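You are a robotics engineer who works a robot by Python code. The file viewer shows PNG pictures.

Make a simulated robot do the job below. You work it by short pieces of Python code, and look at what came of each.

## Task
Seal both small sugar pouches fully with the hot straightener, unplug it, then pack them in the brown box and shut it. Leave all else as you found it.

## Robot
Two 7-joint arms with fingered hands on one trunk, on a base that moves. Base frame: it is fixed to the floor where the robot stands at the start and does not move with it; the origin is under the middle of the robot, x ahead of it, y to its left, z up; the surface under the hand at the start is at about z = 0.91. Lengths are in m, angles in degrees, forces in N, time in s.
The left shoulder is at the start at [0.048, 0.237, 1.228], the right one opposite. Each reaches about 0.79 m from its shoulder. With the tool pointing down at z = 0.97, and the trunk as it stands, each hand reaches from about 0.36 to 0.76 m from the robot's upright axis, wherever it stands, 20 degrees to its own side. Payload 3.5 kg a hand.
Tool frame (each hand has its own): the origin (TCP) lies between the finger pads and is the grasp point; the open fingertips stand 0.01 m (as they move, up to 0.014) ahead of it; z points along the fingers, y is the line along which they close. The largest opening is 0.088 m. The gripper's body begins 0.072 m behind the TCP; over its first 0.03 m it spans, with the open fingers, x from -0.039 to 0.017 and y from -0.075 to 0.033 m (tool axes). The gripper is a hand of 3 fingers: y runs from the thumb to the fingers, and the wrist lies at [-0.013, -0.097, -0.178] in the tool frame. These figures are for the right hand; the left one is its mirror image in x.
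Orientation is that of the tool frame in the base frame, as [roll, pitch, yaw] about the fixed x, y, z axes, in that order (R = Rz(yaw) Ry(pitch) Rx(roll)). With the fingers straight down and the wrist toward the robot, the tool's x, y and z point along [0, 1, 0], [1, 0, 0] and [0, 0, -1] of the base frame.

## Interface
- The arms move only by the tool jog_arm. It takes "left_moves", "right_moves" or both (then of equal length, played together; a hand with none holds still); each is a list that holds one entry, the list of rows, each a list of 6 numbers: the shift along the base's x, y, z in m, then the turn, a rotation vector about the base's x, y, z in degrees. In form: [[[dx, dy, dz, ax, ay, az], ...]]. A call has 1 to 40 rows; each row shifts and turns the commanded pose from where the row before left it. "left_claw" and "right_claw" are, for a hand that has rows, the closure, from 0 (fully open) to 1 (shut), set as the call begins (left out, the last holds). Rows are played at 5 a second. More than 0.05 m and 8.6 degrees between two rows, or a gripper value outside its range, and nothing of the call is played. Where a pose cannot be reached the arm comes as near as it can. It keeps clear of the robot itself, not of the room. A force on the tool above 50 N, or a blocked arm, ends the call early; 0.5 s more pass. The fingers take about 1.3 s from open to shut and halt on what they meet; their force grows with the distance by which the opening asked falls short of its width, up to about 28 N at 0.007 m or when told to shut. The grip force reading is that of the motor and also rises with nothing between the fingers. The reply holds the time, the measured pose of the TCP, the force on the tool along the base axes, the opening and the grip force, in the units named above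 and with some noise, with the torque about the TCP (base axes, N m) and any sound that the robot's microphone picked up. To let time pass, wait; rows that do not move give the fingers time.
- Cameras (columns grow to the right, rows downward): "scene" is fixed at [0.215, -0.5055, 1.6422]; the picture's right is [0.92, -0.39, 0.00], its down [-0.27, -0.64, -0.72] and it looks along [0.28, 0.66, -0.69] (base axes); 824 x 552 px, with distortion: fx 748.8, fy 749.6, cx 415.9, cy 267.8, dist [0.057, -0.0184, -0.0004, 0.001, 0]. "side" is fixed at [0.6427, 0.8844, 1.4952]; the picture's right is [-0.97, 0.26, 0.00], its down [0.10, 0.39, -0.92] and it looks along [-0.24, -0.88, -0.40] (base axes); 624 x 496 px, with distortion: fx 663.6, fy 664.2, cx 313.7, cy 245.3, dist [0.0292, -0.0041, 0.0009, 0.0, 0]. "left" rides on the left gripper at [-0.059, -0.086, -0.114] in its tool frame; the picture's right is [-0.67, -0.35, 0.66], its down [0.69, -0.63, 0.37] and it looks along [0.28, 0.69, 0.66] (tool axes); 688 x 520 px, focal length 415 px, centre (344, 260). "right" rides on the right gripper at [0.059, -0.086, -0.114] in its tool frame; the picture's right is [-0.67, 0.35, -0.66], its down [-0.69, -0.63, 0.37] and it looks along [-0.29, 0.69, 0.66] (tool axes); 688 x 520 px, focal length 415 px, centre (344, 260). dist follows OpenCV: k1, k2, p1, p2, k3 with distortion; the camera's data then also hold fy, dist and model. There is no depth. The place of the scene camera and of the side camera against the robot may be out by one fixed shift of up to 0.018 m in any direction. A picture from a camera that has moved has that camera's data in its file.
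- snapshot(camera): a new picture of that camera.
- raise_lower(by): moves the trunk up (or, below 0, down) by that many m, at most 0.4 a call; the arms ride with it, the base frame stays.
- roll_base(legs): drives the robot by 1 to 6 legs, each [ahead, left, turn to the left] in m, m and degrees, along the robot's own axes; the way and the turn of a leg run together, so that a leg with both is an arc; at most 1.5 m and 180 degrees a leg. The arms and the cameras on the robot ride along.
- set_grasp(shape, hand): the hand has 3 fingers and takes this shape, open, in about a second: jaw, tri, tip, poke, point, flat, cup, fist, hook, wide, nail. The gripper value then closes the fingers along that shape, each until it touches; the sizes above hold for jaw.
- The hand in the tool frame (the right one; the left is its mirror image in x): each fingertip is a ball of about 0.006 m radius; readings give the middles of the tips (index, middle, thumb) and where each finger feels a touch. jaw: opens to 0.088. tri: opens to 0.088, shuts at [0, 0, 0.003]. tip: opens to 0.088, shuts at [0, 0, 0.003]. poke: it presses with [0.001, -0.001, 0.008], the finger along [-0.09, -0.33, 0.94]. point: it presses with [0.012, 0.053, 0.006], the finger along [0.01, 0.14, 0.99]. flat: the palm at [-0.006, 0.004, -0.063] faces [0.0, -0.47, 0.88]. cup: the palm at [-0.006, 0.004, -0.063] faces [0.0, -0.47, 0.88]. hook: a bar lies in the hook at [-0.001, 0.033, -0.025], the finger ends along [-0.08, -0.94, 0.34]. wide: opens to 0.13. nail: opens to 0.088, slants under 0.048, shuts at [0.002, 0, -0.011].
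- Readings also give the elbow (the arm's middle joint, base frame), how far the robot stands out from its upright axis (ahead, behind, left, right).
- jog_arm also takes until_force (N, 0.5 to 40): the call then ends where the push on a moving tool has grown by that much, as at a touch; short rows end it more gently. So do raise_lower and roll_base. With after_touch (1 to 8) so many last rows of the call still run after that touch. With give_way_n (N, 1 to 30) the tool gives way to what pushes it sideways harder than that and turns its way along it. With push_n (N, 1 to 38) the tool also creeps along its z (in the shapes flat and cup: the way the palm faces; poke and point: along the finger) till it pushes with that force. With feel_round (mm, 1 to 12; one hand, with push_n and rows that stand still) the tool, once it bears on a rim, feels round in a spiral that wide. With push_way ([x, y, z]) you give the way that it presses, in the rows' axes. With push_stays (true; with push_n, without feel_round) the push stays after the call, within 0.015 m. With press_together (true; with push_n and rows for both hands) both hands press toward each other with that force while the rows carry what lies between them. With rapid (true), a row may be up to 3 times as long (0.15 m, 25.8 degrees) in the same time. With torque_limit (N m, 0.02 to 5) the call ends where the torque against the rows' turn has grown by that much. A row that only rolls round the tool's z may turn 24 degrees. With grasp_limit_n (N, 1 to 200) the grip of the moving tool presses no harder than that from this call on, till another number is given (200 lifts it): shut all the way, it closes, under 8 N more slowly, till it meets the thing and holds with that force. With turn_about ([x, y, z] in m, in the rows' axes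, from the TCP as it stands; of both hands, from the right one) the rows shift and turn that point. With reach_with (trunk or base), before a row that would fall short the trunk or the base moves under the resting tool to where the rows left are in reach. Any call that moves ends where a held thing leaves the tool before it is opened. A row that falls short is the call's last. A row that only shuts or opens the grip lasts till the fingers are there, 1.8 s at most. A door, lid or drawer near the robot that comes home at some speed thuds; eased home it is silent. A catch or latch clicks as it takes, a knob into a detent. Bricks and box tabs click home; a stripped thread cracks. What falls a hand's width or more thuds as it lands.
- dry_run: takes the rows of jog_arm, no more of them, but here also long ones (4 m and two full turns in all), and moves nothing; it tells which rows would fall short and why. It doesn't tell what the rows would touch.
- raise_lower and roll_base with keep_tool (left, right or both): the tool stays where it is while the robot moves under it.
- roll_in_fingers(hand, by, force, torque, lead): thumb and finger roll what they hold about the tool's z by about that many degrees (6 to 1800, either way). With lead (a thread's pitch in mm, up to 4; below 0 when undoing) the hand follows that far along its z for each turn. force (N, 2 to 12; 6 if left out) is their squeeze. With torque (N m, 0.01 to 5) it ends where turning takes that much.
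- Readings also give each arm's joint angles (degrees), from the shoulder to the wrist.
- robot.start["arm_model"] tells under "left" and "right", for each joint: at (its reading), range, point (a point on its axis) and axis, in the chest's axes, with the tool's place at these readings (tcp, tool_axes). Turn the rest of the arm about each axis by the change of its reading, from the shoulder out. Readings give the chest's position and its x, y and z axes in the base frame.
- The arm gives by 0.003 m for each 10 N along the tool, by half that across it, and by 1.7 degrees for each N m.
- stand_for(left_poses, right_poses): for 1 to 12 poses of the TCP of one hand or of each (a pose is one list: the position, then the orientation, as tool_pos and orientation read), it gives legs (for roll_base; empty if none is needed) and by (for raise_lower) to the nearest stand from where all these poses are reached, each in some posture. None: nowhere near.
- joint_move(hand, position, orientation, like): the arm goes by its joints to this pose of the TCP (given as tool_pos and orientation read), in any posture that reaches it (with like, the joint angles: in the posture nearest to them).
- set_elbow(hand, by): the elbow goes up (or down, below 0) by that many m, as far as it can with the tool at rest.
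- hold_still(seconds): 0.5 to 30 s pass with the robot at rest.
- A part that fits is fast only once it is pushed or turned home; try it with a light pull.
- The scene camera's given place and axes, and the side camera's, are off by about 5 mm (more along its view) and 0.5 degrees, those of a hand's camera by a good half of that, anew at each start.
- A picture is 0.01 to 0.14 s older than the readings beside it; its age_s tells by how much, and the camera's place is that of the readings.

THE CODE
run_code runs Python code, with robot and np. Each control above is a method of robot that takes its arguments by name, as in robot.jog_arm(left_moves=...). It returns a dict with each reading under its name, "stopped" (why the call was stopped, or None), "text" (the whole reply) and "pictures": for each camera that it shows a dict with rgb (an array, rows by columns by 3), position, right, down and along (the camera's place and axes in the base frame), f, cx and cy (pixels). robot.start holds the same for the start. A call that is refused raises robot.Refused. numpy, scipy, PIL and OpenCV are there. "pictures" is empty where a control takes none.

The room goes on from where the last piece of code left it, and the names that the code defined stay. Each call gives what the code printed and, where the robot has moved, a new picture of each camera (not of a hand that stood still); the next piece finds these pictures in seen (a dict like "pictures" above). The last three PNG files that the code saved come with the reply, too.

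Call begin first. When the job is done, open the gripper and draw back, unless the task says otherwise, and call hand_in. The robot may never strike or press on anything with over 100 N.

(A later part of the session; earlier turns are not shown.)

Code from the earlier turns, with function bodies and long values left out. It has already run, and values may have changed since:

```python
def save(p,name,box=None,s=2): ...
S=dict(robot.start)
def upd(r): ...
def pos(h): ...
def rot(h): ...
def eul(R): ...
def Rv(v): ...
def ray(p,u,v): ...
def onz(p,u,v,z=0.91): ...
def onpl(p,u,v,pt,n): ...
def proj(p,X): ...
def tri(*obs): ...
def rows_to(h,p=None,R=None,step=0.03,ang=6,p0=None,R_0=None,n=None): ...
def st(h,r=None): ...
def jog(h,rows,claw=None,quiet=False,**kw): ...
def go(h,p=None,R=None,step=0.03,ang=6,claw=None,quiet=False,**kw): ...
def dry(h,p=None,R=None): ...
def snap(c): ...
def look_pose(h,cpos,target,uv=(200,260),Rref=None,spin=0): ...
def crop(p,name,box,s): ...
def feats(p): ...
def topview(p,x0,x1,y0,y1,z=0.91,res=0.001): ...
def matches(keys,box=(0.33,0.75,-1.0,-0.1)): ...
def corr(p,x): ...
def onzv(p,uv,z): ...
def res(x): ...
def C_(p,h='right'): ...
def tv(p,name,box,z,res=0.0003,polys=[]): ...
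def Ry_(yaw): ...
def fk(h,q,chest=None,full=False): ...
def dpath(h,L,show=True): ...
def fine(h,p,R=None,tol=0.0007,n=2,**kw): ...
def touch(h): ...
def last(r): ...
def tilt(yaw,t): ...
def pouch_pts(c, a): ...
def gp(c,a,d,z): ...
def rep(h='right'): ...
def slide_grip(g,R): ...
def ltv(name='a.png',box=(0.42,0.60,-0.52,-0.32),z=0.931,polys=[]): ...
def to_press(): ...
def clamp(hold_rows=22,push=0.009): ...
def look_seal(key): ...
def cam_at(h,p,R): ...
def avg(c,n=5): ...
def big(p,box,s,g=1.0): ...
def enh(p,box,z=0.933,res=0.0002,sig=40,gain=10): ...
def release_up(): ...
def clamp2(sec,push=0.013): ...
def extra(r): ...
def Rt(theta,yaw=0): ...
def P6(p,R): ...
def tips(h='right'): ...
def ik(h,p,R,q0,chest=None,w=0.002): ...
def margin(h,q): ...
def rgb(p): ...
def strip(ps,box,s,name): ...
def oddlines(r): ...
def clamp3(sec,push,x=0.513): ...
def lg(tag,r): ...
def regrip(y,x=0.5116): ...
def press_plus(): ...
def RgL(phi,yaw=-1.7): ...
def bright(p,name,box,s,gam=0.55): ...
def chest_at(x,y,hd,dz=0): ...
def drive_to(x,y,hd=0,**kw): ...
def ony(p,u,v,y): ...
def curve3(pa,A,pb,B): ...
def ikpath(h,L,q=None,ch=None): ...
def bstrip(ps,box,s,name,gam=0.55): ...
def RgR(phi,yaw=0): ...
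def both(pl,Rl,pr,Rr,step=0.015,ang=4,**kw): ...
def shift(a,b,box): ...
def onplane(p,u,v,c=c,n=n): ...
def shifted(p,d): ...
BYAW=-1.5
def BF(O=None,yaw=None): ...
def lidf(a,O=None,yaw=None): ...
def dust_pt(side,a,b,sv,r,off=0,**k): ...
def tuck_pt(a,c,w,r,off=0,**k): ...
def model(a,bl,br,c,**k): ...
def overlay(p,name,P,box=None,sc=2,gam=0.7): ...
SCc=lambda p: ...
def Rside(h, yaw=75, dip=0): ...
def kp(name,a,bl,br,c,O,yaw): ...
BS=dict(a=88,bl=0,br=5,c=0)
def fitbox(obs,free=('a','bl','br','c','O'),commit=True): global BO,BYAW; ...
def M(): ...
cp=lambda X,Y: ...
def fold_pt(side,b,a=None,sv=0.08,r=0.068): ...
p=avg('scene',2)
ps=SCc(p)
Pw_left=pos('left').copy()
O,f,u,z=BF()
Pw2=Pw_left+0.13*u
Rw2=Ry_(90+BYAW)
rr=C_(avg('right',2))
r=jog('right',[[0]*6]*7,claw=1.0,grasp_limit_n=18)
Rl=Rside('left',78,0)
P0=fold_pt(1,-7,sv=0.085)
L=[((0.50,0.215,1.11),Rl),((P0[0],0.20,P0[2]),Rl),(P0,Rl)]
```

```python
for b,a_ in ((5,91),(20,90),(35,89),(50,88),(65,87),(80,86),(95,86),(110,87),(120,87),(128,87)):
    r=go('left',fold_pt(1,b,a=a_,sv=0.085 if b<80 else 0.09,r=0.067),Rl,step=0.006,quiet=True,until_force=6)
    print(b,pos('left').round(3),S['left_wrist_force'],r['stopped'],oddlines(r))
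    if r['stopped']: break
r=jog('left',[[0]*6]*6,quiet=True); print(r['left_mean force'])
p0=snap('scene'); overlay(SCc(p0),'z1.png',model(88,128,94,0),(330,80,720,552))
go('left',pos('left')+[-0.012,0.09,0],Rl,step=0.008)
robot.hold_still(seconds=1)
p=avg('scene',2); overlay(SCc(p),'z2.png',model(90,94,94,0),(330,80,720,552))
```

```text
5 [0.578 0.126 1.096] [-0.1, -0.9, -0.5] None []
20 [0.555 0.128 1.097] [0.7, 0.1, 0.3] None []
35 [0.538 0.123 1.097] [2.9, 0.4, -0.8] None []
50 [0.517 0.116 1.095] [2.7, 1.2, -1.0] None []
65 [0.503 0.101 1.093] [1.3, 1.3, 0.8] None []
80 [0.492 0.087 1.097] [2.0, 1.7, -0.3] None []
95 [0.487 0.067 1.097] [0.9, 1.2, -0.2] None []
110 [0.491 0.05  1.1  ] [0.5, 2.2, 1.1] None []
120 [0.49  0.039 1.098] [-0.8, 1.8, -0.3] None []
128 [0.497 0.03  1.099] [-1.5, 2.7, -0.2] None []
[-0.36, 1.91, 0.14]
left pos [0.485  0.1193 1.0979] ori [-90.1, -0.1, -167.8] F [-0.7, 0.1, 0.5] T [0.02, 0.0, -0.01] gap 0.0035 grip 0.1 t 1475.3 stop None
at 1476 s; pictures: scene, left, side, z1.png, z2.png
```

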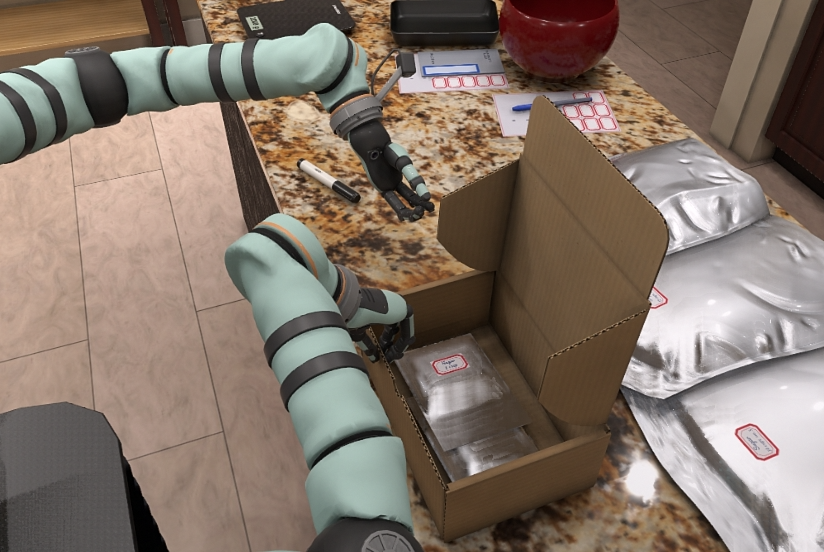

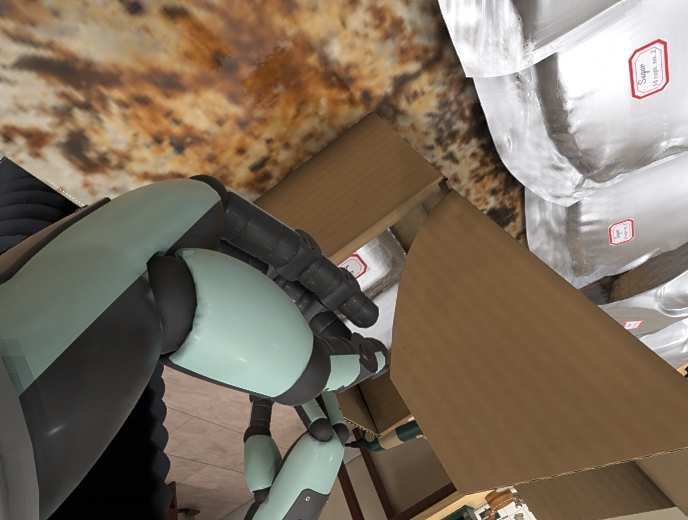

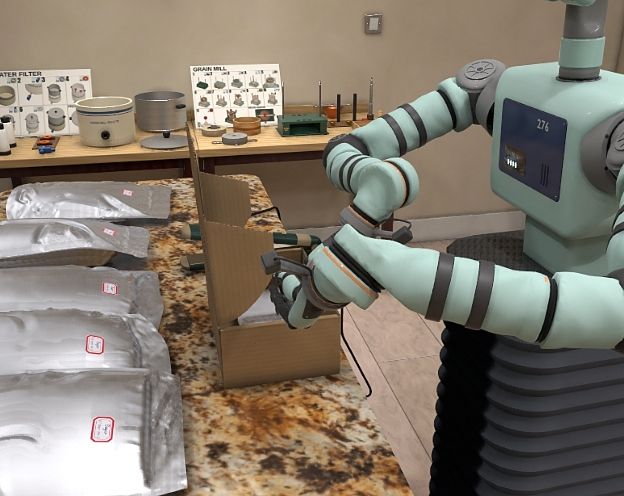

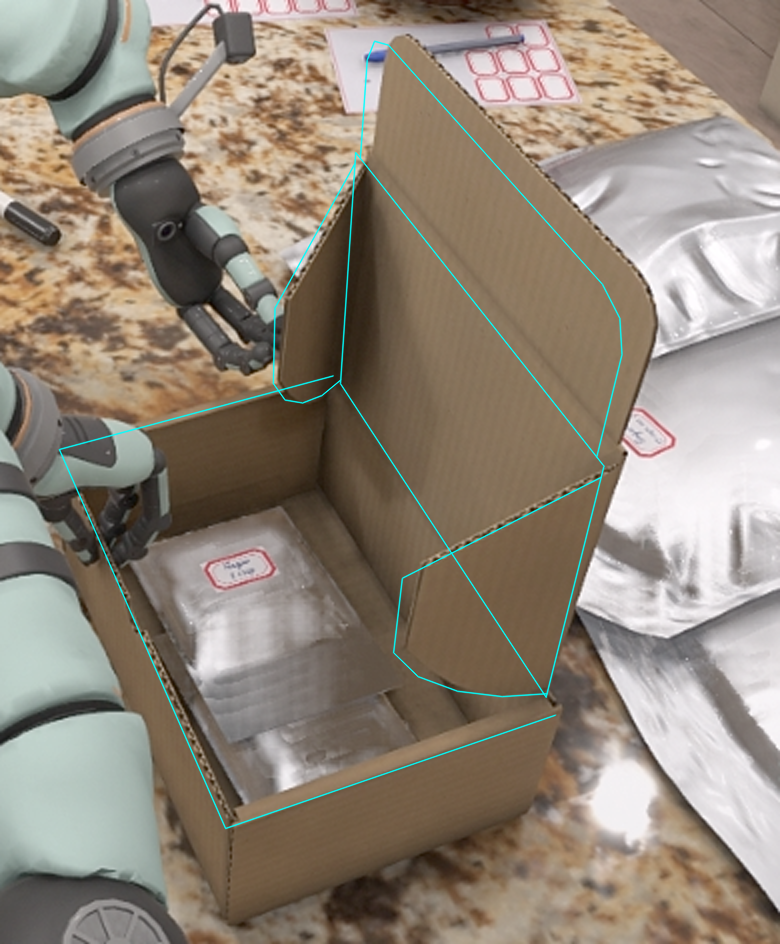

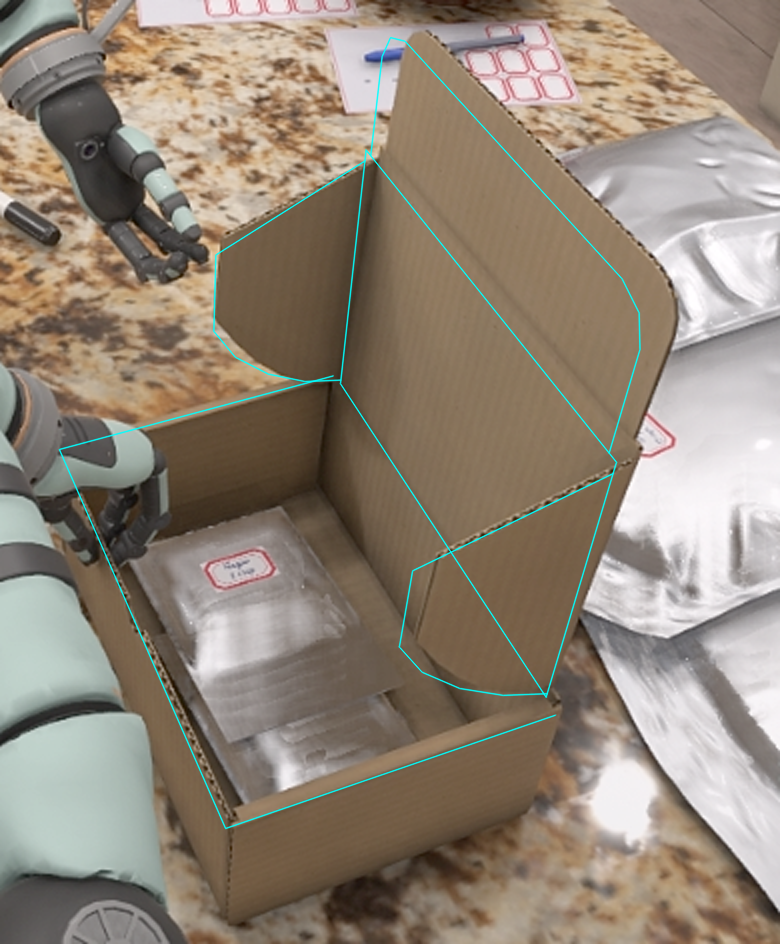

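```python
ps=SCc(p)
fitbox([(ps,'dLt',cp(223,236)),(ps,'dLb',cp(216,317)),(ps,'tL',cp(383,156)),(ps,'tR',cp(636,441)),(ps,'dRt',cp(436,555)),(ps,'dRb',cp(419,633)),(ps,'FR',cp(229,823)),(ps,'BR',cp(559,711)),(ps,'BL',cp(333,378))])
def tipd(h,R,dirn):
    t=np.array([[0.005,0.006,0.003],[-0.009,0.006,0.003],[0,-0.007,0.003]]); 
    if h=='left': t[:,0]*=-1
    return float(np.max(t@(R.T@dirn)))+0.006+0.0015
def tuck_push(h,a,c,w,r,R):
    p0=tuck_pt(a,c,w,r); out=tuck_pt(a,c,w,r,off=1)-p0
    return p0+out*tipd(h,R,-out)
ch=chest_at(-0.03,-0.06,0)
Lp=[(tuck_push('left',90,c,0.02,0.06,RgL(ph,BYAW)),RgL(ph,BYAW)) for c,ph in ((-15,75),(30,75),(60,72),(90,68),(120,58),(145,50))]
ikpath('left',Lp,ch=ch)
O,s,u,n=lidf(87); Rfu=RgR(-20,BYAW); Pfu=O+0.14*s+0.02*u+0.0095*n; print(Pfu)
ikpath('right',[(Pfu-0.12*Rfu[:,2]+[0,0,0.02],Rfu),(Pfu,Rfu)],ch=ch)
for yw in (15,):
    Rfu=RgR(-15,yw); ikpath('right',[(Pfu-0.12*Rfu[:,2]+[0,0,0.02],Rfu),(Pfu,Rfu)],ch=ch)
```

```text
{'a': 93.7, 'bl': 90.0, 'br': 94.1, 'c': -0.0, 'Ox': 556.7, 'Oy': -57.2, 'yaw': -1.7} res [0.5 0.8 2.7 1.  0.3 1.9 2.  0.7 1.1]
   [ 93.   4.  21.  41. 163. 130.  62.] 0.0 0.0 1 [0.31 0.11 1.26] [0.55 0.06 1.41]
   [ 83.   4.  11.  63. 163. 145.  63.] 0.0 0.0 1 [0.31 0.12 1.22] [0.51 0.06 1.42]
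   [ 76.   3.   6.  78. 162. 149.  65.] 0.0 0.0 2 [0.3  0.13 1.17] [0.47 0.06 1.4 ]
   [ 68.   1.   4.  88. 161. 147.  65.] 0.0 0.0 3 [0.29 0.13 1.13] [0.45 0.06 1.36]
   [ 58.  -4.   4.  98. 160. 137.  63.] 0.0 0.0 4 [0.26 0.11 1.09] [0.42 0.06 1.32]
   [ 53.  -8.   5. 101. 160. 126.  60.] 0.0 0.0 4 [0.24 0.1  1.06] [0.41 0.06 1.28]
[ 0.5405 -0.0367  1.1513]
   [ 119.   11. -139.  120.   33. -136.  110.] 0.0 0.0 8 [ 0.29 -0.2   1.36] [ 0.25 -0.13  1.08]
   [ 120.   13. -146.  100.   14. -107.  105.] 0.0 0.0 1 [ 0.29 -0.21  1.37] [ 0.37 -0.13  1.1 ]
   [ 118.   28. -146.  124.  -10. -114.  102.] 0.0 0.0 1 [ 0.29 -0.29  1.38] [ 0.28 -0.21  1.11]
   [ 118.   23. -146.   99.  -17.  -94.  110.] 0.0 0.0 1 [ 0.3  -0.27  1.37] [ 0.4  -0.18  1.12]
at 1476 s; pictures: none, as the robot has not moved
```

```python
ikpath('left',Lp,q=[85,25,-20,50,100,-110,-20],ch=ch)
for ph,yw in ((-20,BYAW),(-15,10),(-15,-10)):
    print(ph,yw)
    Rfu=RgR(ph,yw); ikpath('right',[(Pfu,Rfu),(Pfu-0.12*Rfu[:,2]+[0,0,0.02],Rfu)],q=[50,30,-30,100,40,-40,-60],ch=ch)
    ikpath('right',[(Pfu,Rfu),(Pfu-0.12*Rfu[:,2]+[0,0,0.02],Rfu)],q=[50,30,-30,100,-20,-40,40],ch=ch)
print(S['right_joint angles'],S['left_joint angles'])
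```

```text
[  92.   17.  -18.   41.  106. -112.  -25.] 0.0 0.0 39 [0.32 0.16 1.28] [0.55 0.06 1.41]
   [  85.   22.  -21.   63.  113. -116.   -9.] 0.0 0.0 45 [0.32 0.19 1.25] [0.51 0.06 1.42]
   [  78.   25.  -22.   78.  111. -115.   -4.] 0.0 0.0 48 [0.31 0.22 1.21] [0.47 0.06 1.4 ]
   [  71.   25.  -22.   89.  106. -112.   -4.] 0.0 0.0 48 [0.3  0.23 1.18] [0.45 0.06 1.36]
   [  62.   23.  -21.   98.   92. -105.  -12.] 0.0 0.0 46 [0.29 0.23 1.13] [0.42 0.06 1.32]
   [ 57.  21. -21. 101.  80. -98. -21.] 0.0 0.0 43 [0.27 0.23 1.1 ] [0.41 0.06 1.28]
-20 -1.7065827683577628
   [ 31.   5. -27. 100.   5. -17. -80.] 0.0 0.0 28 [ 0.17 -0.3   0.99] [ 0.37 -0.13  1.1 ]
   [ 12.   3. -35. 119.  -3. -22. -83.] 0.0 0.0 25 [ 0.06 -0.29  0.95] [ 0.25 -0.13  1.08]
   [ 54.  32. -61. 101. -40. -42.  13.] 0.0 0.0 43 [ 0.25 -0.39  1.09] [ 0.37 -0.13  1.1 ]
   [ 44.  32. -66. 121. -37. -57.   4.] 0.0 0.0 23 [ 0.21 -0.41  1.05] [ 0.25 -0.13  1.08]
-15 10
   [ 39.  21. -35. 100.  23. -14. -75.] 0.0 0.0 44 [ 0.2  -0.37  1.03] [ 0.38 -0.16  1.12]
   [ 20.  21. -34. 125.  18. -25. -75.] 0.0 0.0 19 [ 0.11 -0.38  0.97] [ 0.27 -0.18  1.11]
   [ 55.  37. -59. 101. -44. -25.  18.] 0.0 0.0 43 [ 0.25 -0.42  1.11] [ 0.38 -0.16  1.12]
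   [ 47.  45. -64. 126. -34. -42.  10.] 0.0 0.0 18 [ 0.21 -0.46  1.1 ] [ 0.27 -0.18  1.11]
-15 -10
   [ 30.  -2. -25. 101.  -9. -28. -68.] 0.0 0.0 21 [ 0.15 -0.26  0.98] [ 0.35 -0.1   1.12]
   [ 11.  -7. -38. 119. -19. -34. -69.] 0.0 0.0 16 [ 0.06 -0.24  0.95] [ 0.24 -0.08  1.11]
   [ 55.  28. -60. 103. -24. -56.   6.] 0.0 0.0 41 [ 0.26 -0.37  1.09] [ 0.35 -0.1   1.12]
   [ 46.  23. -65. 120. -24. -73.  -2.] 0.0 0.0 24 [ 0.22 -0.36  1.04] [ 0.24 -0.08  1.11]
[70.4, 15.2, -64.9, 98.2, 74.4, -123.9, 130.0] [50.2, 59.4, -36.7, 85.1, 136.4, -76.7, 144.9]
at 1476 s; pictures: none, as the robot has not moved
```

```python
jog('right',[[0]*6]*4,claw=0.62,quiet=True)
go('right',pos('right')+[0,0,0.06],None,step=0.012,quiet=True)
go('left',(0.47,0.17,1.22),Rside('left',45,45),step=0.03,quiet=True)
go('left',(0.47,0.08,1.32),RgL(75,BYAW),step=0.03,quiet=True); print(S['left_joint angles'])
go('right',(0.36,-0.10,1.13),RgR(60,0),step=0.03,claw=0.95,quiet=True); print(S['right_joint angles'])
Rfu=RgR(-15,BYAW)
go('right',(0.38,-0.06,1.16),RgR(10,0),step=0.03,quiet=True)
go('right',(0.40,-0.035,1.152),Rfu,step=0.03); print(S['right_joint angles'],S['right_elbow'])
drive_to(-0.03,-0.06,0); st('left'); st('right')
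```

```text
[139.5, 61.8, -139.7, 90.5, 163.1, -69.5, 173.1]
[63.5, 47.7, -41.2, 125.6, 91.4, -84.6, 7.8]
right pos [ 0.4003 -0.0344  1.152 ] ori [0.4, 75.1, -1.1] F [0.3, 0.9, -0.4] T [0.01, 0.01, 0.0] gap 0.0039 grip 0.1 t 1491.2 stop None
[46.8, 32.3, -61.7, 124.7, -21.8, -59.7, -2.5] [0.1925, -0.4084, 1.0632]
base [-0.0288, -0.0587, 0.0] None []
left pos [0.5203 0.166  1.1985] ori [-130.8, -1.3, -138.5] F [-0.3, -0.2, -0.4] T [-0.04, -0.02, 0.03] gap 0.0035 grip 0.0 t 1491.9 stop None
right pos [ 0.4521 -0.0351  1.1472] ori [0.4, 75.7, -1.0] F [1.2, -0.9, -0.2] T [-0.02, -0.01, 0.05] gap 0.0039 grip 0.1 t 1491.9 stop None
at 1492 s; pictures: scene, right, left, side
```

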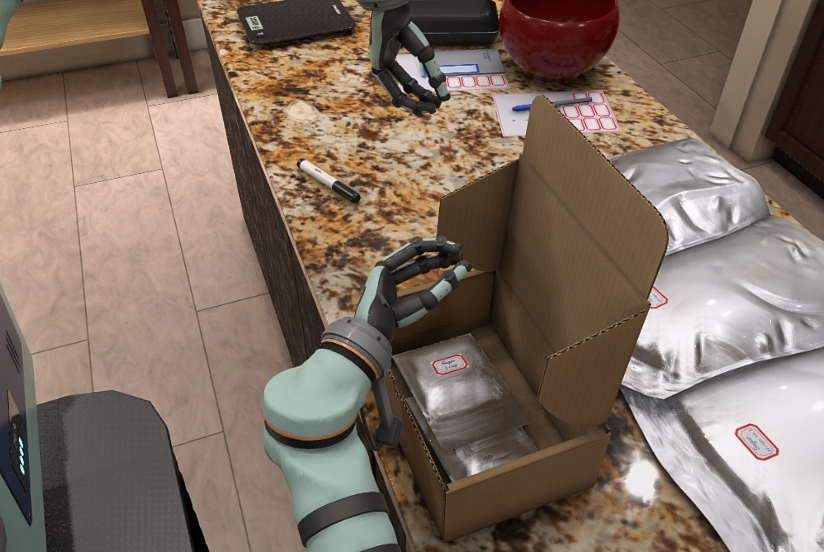

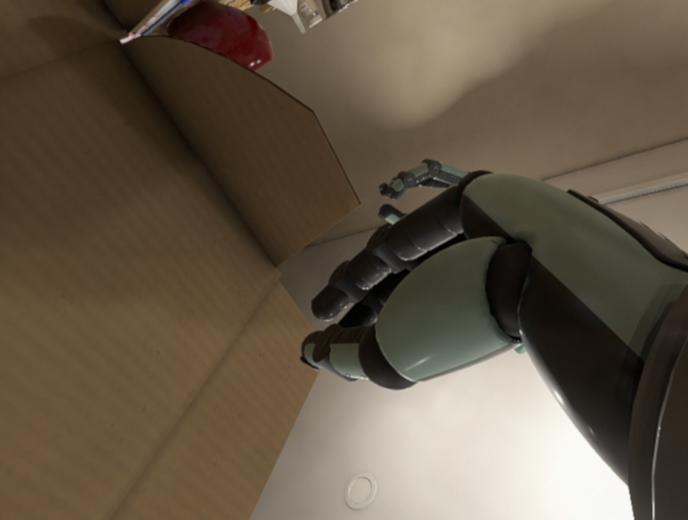

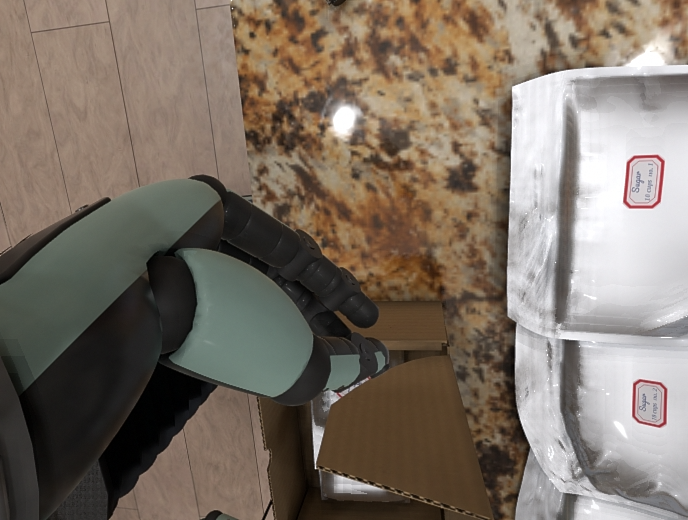

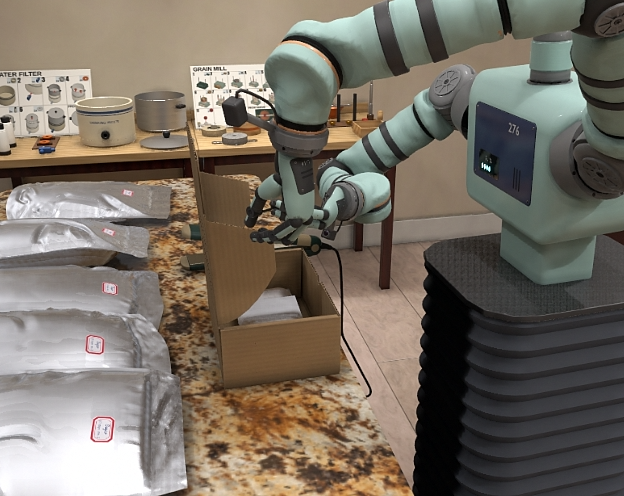

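```python
r=go('left',(0.47,0.30,1.24),Rside('left',60,20),step=0.03); print(oddlines(r),S['left_joint angles'])
q1,e1,e2=ik('left',(0.45,0.30,1.30),RgL(75,0),[70,40,-20,90,100,-100,0]); print(q1.round(),e1,e2)
qa=np.array(S['left_joint angles'])
for t in np.linspace(0,1,7):
    P_,R_,pts_=fk('left',qa+(q1-qa)*t,None,full=True); print(P_.round(2),np.round(pts_[3],2),(P_+R_@np.array([-0.059,-0.086,-0.114])).round(2))
```

```text
left pos [0.4545 0.2977 1.2463] ori [-109.4, 0.3, -149.7] F [-0.4, -0.3, 0.5] T [0.01, -0.01, 0.03] gap 0.0035 grip 0.1 t 1493.5 stop None
[] [129.4, 97.8, -121.4, 92.4, 161.4, -81.3, 150.9]
[  74.   72.  -21.   72.  162. -134.  -15.] 9.042085578483249e-06 0.004777450457046692
[0.45 0.3  1.25] [0.09 0.44 1.38] [0.46 0.4  1.37]
[0.44 0.26 1.28] [0.11 0.43 1.39] [0.46 0.32 1.42]
[0.43 0.24 1.3 ] [0.13 0.43 1.38] [0.44 0.27 1.45]
[0.42 0.24 1.31] [0.16 0.42 1.37] [0.4  0.25 1.46]
[0.42 0.25 1.31] [0.18 0.42 1.35] [0.36 0.27 1.45]
[0.43 0.27 1.31] [0.19 0.42 1.32] [0.35 0.32 1.43]
[0.45 0.3  1.3 ] [0.2  0.42 1.29] [0.36 0.39 1.39]
at 1494 s; pictures: scene, right, left, side
```

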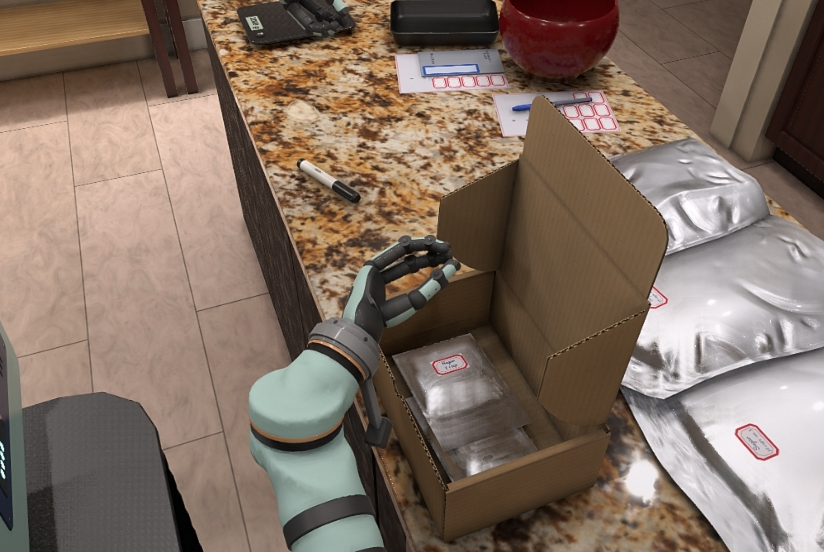

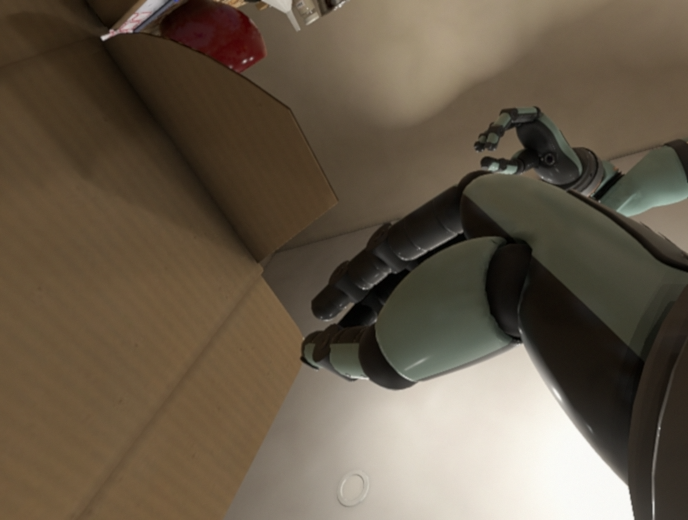

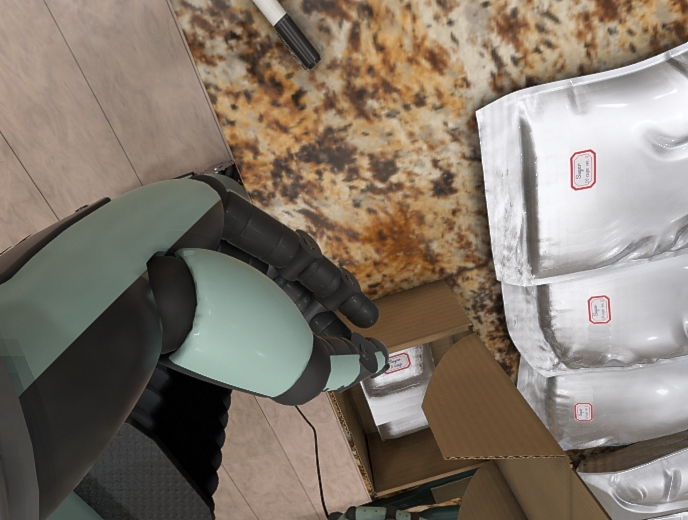

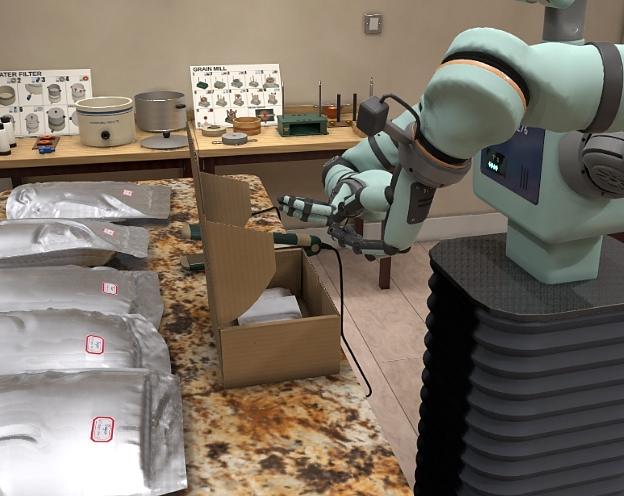

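```python
q1,e1,e2=ik('left',(0.45,0.20,1.31),RgL(70,0),[70,40,-20,90,100,-100,0]); print(q1.round(),e1,e2)
r=upd(robot.joint_move(hand='left',position=[0.45,0.20,1.31],orientation=[float(v) for v in eul(RgL(70,0))],like=[float(v) for v in q1])); st('left'); print(S['left_joint angles'],oddlines(r))
Rt0=RgL(75,BYAW)
P0=tuck_push('left',BS['a'],0,0.02,0.06,Rt0)+[0.016,0,0]; print(P0)
L=[((0.50,0.02,1.31),Rt0),((P0[0],P0[1],1.29),Rt0),(P0,Rt0)]
dpath('left',L); ikpath('left',L); st('right')
```

```text
[  74.   65.  -18.   87.  148. -122.   -8.] 5.371445937339352e-06 0.0026376491038718067
left pos [0.4501 0.1993 1.3097] ori [179.9, -19.8, 0.0] F [0.3, -0.3, 0.2] T [0.02, -0.02, 0.0] gap 0.0035 grip 0.1 t 1496.4 stop None
[91.6, 80.8, -52.3, 89.0, 155.5, -97.2, -28.6] []
[ 0.5993 -0.0379  1.2408]
4 left hand would fall short: row 3 (row 3: the arm is stretched; short by 0.008 m and 0.0 degrees; another posture of the arm reaches the last pose; with reach_with the robot looks for a place from which the rows are in reach)
   [104.  51. -61.  73. 146. -93. -19.] 0.0 0.0 18 [0.28 0.29 1.36] [0.47 0.12 1.49]
   [ 113.   18.  -61.   11.  146. -102.  -42.] 0.004 1.2 9 [0.3  0.12 1.36] [0.56 0.06 1.46]
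   [105.  24. -63.  28. 143. -94. -40.] 0.0 0.0 21 [0.31 0.16 1.33] [0.57 0.06 1.42]
right pos [ 0.439  -0.0343  1.1527] ori [0.5, 75.0, -0.8] F [0.0, 0.5, -0.2] T [-0.01, 0.03, 0.0] gap 0.0039 grip 0.0 t 1496.4 stop None
at 1496 s; pictures: scene, left, side
```

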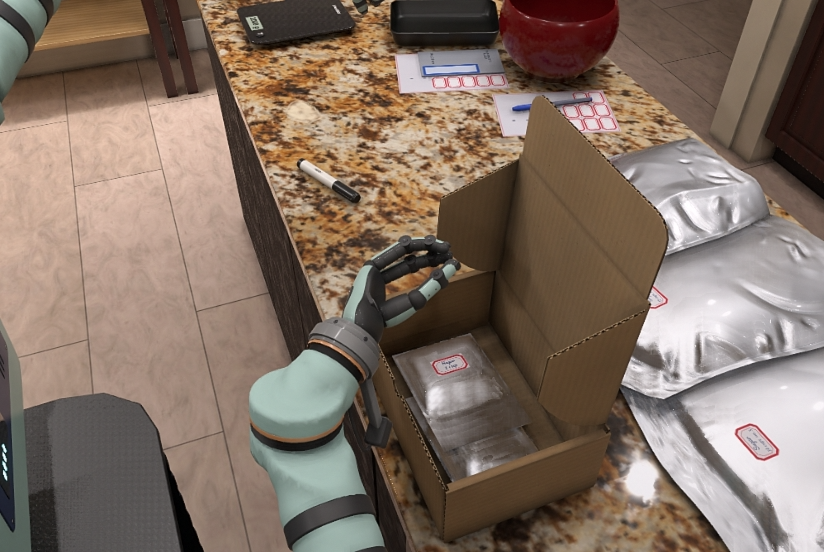

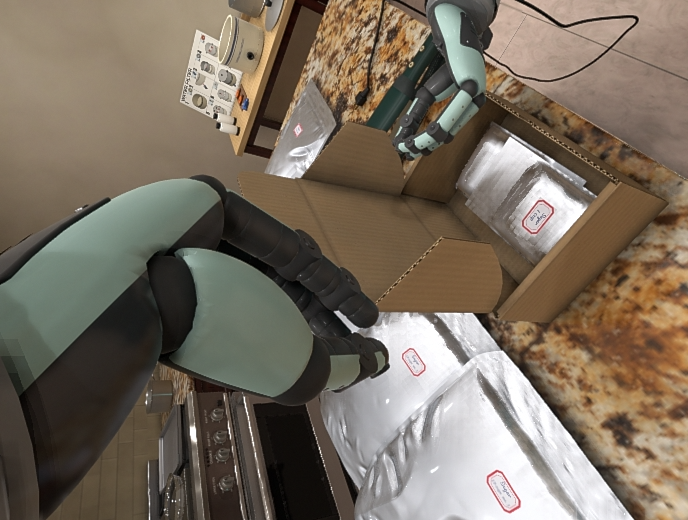

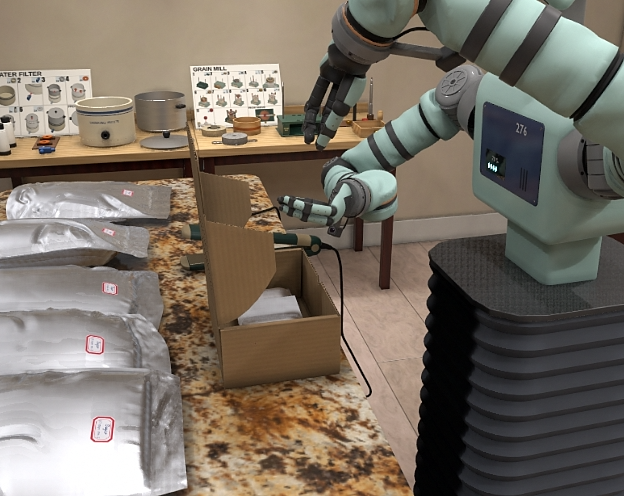

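```python
upd(robot.set_elbow(hand='left',by=-0.1))
Rt0=RgL(68,BYAW)
P0=tuck_push('left',BS['a'],0,0.03,0.062,Rt0)+[0.016,0,0]; print(P0)
L=[((0.50,0.0,1.30),Rt0),((P0[0],P0[1],1.283),Rt0),(P0,Rt0)]
dpath('left',L)
go('left',*L[0],step=0.03); go('left',*L[1],step=0.015); go('left',*L[2],step=0.01,until_force=2); print(S['left_joint angles'])
O,s,u,n=lidf(89); Pfu=O+0.142*s+0.03*u+0.0105*n; print(Pfu)
go('right',Pfu,Rfu,step=0.012,until_force=2)
p=snap('side'); overlay(p,'z1.png',M(),(140,60,400,400),3)
```

```text
[ 0.5991 -0.0279  1.2428]
4 every row is in reach
left pos [0.499  0.0002 1.3014] ori [-179.9, -22.1, -1.7] F [0.3, -0.3, -0.8] T [0.02, 0.01, 0.02] gap 0.0035 grip 0.1 t 1500.3 stop None
left pos [ 0.599  -0.0274  1.2811] ori [-179.9, -22.2, -1.7] F [-0.2, -0.1, 0.1] T [0.01, -0.01, -0.01] gap 0.0035 grip 0.0 t 1502.5 stop None
left pos [ 0.5992 -0.0297  1.2442] ori [-179.9, -22.1, -1.7] F [-0.4, 0.2, -1.2] T [0.01, 0.0, 0.01] gap 0.0035 grip 0.0 t 1504.3 stop None
[89.2, 16.3, -8.9, 48.7, 96.8, -114.0, -26.4]
[ 0.5447 -0.0268  1.1538]
right pos [ 0.5451 -0.0263  1.1544] ori [0.8, 75.1, -0.7] F [0.2, 0.2, -0.6] T [-0.02, -0.01, -0.01] gap 0.0039 grip 0.0 t 1509.1 stop None
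at 1509 s; pictures: scene, right, left, side, z1.png
```

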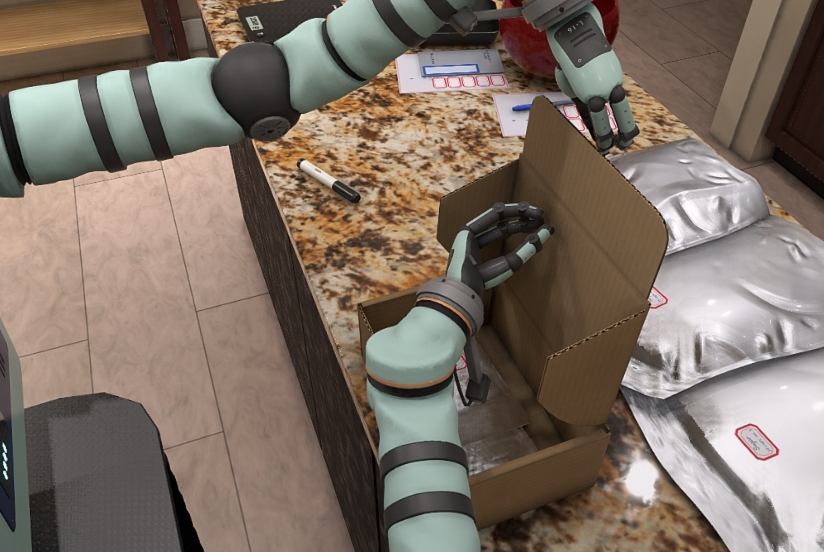

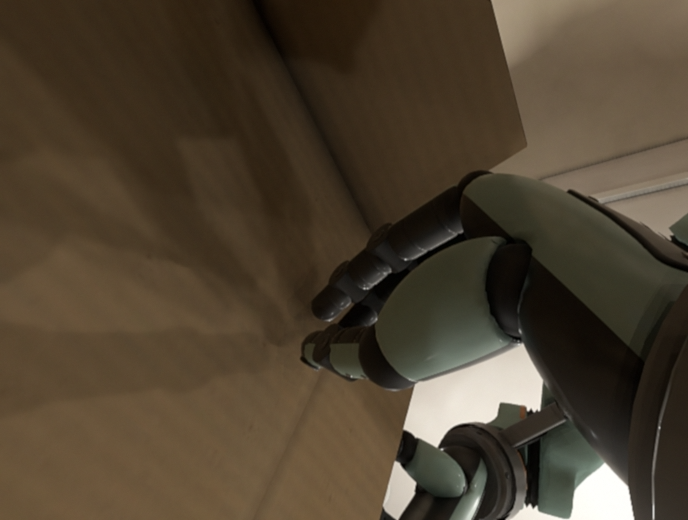

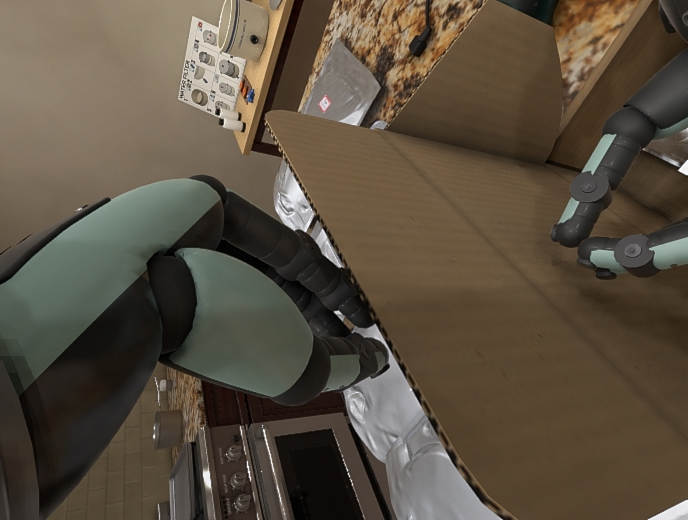

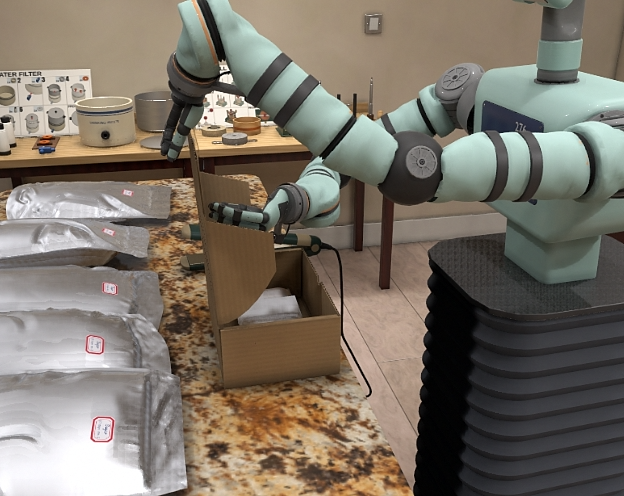

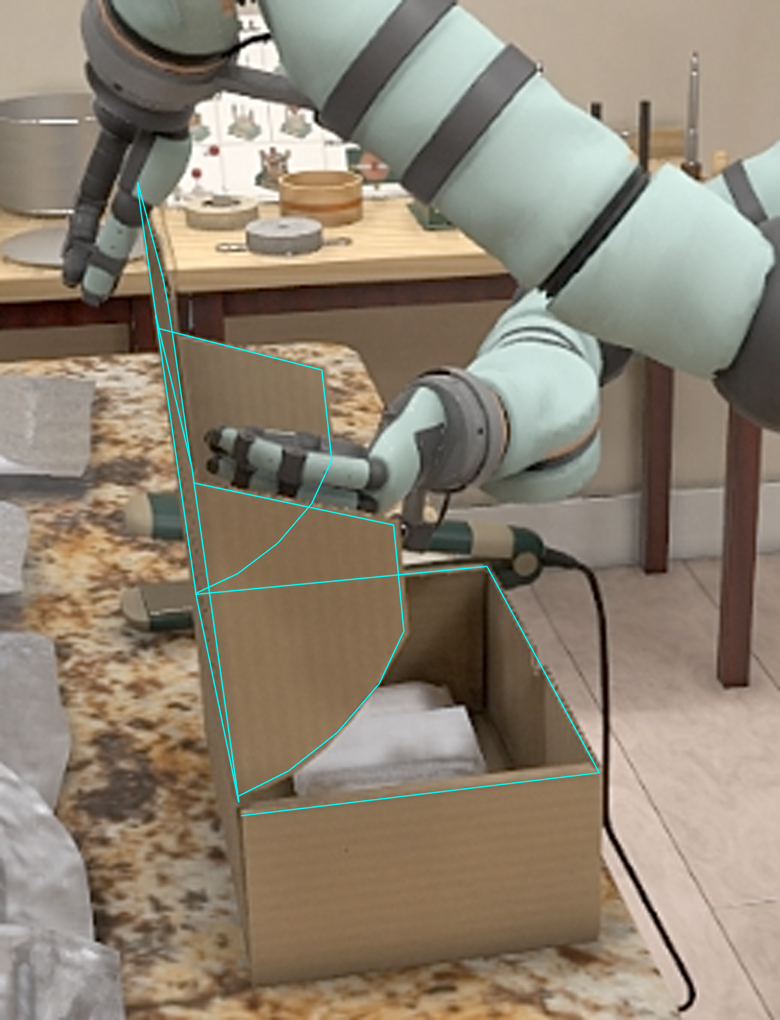

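```python
for c in (0,15,30,45,60,72,82):
    r=go('left',tuck_push('left',89,c,0.03,0.062,Rt0),Rt0,step=0.005,quiet=True,until_force=7)
    r2=jog('left',[[0]*6]*3,quiet=True); print(c,pos('left').round(3),r2['left_mean force'],r2['right_mean force'],r['stopped'],oddlines(r))
    if r['stopped']: break
p=snap('side'); overlay(p,'z1.png',model(89,90,94,82),(140,60,400,400),3)
p=snap('scene'); overlay(SCc(p),'z2.png',model(89,90,94,82),(330,80,720,552))
```

```text
0 [ 0.566 -0.026  1.243] [1.7, -0.26, 0.69] [-2.86, 0.71, 0.68] None []
15 [ 0.548 -0.026  1.246] [3.11, 0.31, 0.05] [-5.09, -1.09, 0.1] None []
30 [ 0.534 -0.026  1.241] [4.1, -0.23, 0.61] [-6.3, -1.05, -0.22] None []
45 [ 0.52  -0.026  1.236] [5.05, 0.27, 1.73] [-7.46, -0.39, -0.58] None []
60 [ 0.506 -0.027  1.223] [3.99, 0.38, 2.94] [-5.56, -0.36, -1.12] None []
72 [ 0.498 -0.026  1.213] [2.58, 0.02, 3.54] [-4.08, -0.03, -0.32] None []
82 [ 0.496 -0.025  1.203] [1.52, -0.37, 3.13] [-2.99, 0.42, -1.24] None []
at 1524 s; pictures: scene, left, side, z1.png, z2.png
```

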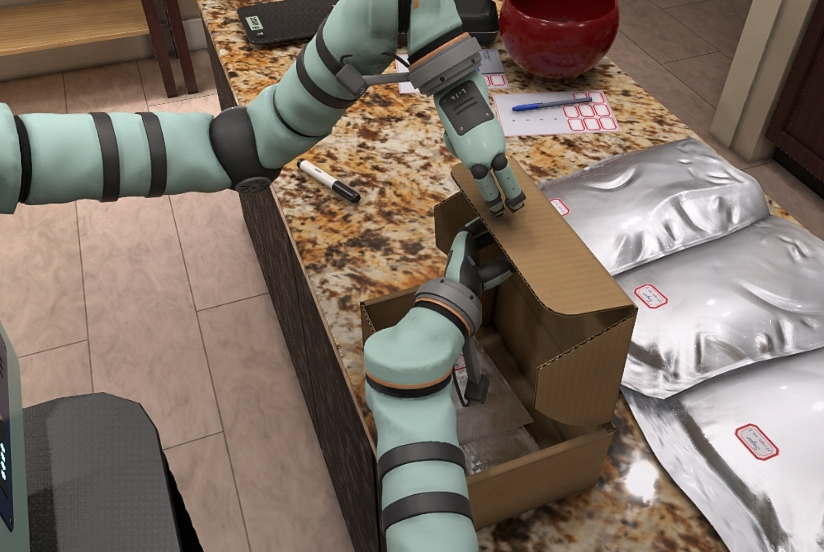

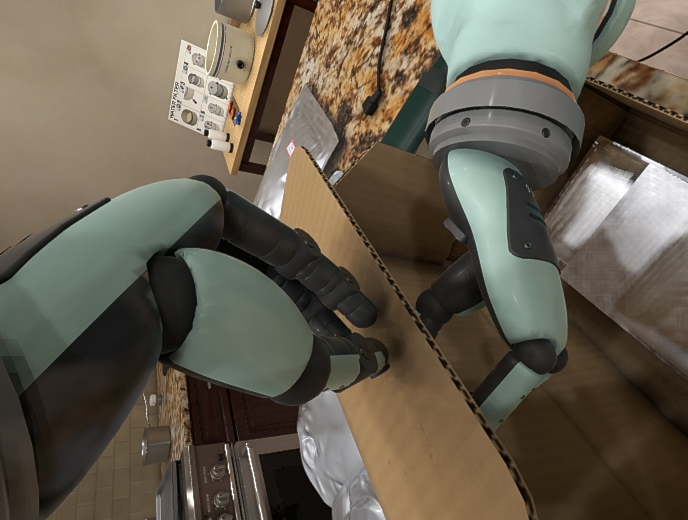

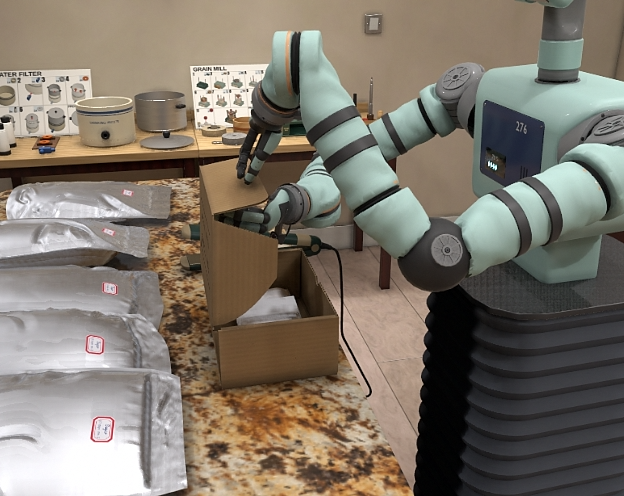

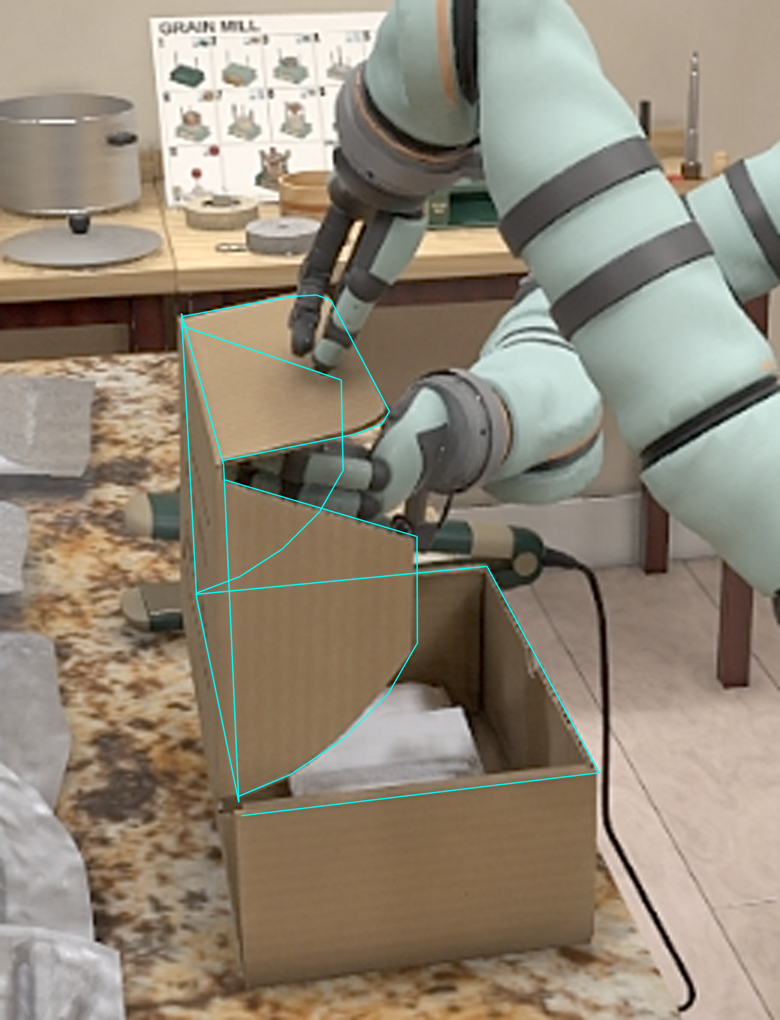

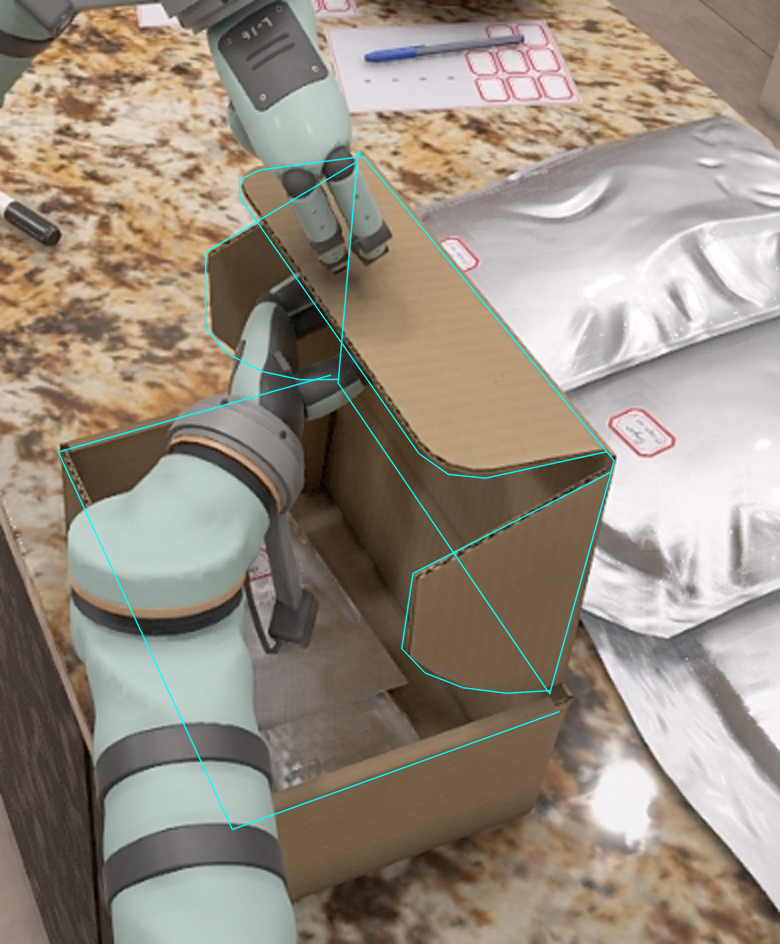

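```python
go('left',tuck_push('left',89,88,0.03,0.062,Rt0),Rt0,step=0.005,quiet=True,until_force=7)
go('right',(0.40,-0.04,1.145),Rfu,step=0.012,until_force=5)
go('right',(0.35,-0.17,1.14),RgR(0,0),step=0.025)
r2=jog('left',[[0]*6]*3,quiet=True); print(r2['left_mean force'])
for c,ph in ((98,64),(110,60)):
    R_=RgL(ph,BYAW)
    r=go('left',tuck_push('left',88,c,0.025,0.060,R_),R_,step=0.004,quiet=True,until_force=7)
    r2=jog('left',[[0]*6]*3,quiet=True); print(c,pos('left').round(3),r2['left_mean force'],r['stopped'],oddlines(r))
p=snap('side'); overlay(p,'z1.png',model(88,90,94,110),(140,60,400,400),3)
p=snap('scene'); overlay(SCc(p),'z2.png',model(88,90,94,110),(330,80,720,552))
```

```text
right pos [ 0.4023 -0.0397  1.1441] ori [0.0, 75.0, -2.2] F [0.2, 0.0, 0.3] T [-0.01, -0.02, -0.01] gap 0.0044 grip 0.0 t 1531.2 stop None
right pos [ 0.3752 -0.1095  1.1418] ori [-0.8, 83.0, -1.8] F [0.2, -0.5, 0.6] T [0.03, 0.01, -0.01] gap 0.0044 grip 0.1 t 1532.5 stop None
[-0.21, 0.24, 1.99]
98 [ 0.49  -0.029  1.184] [-0.58, 1.22, 2.35] None []
110 [ 0.491 -0.032  1.169] [-0.25, 0.39, 2.48] None []
at 1537 s; pictures: scene, right, left, side, z1.png, z2.png
```

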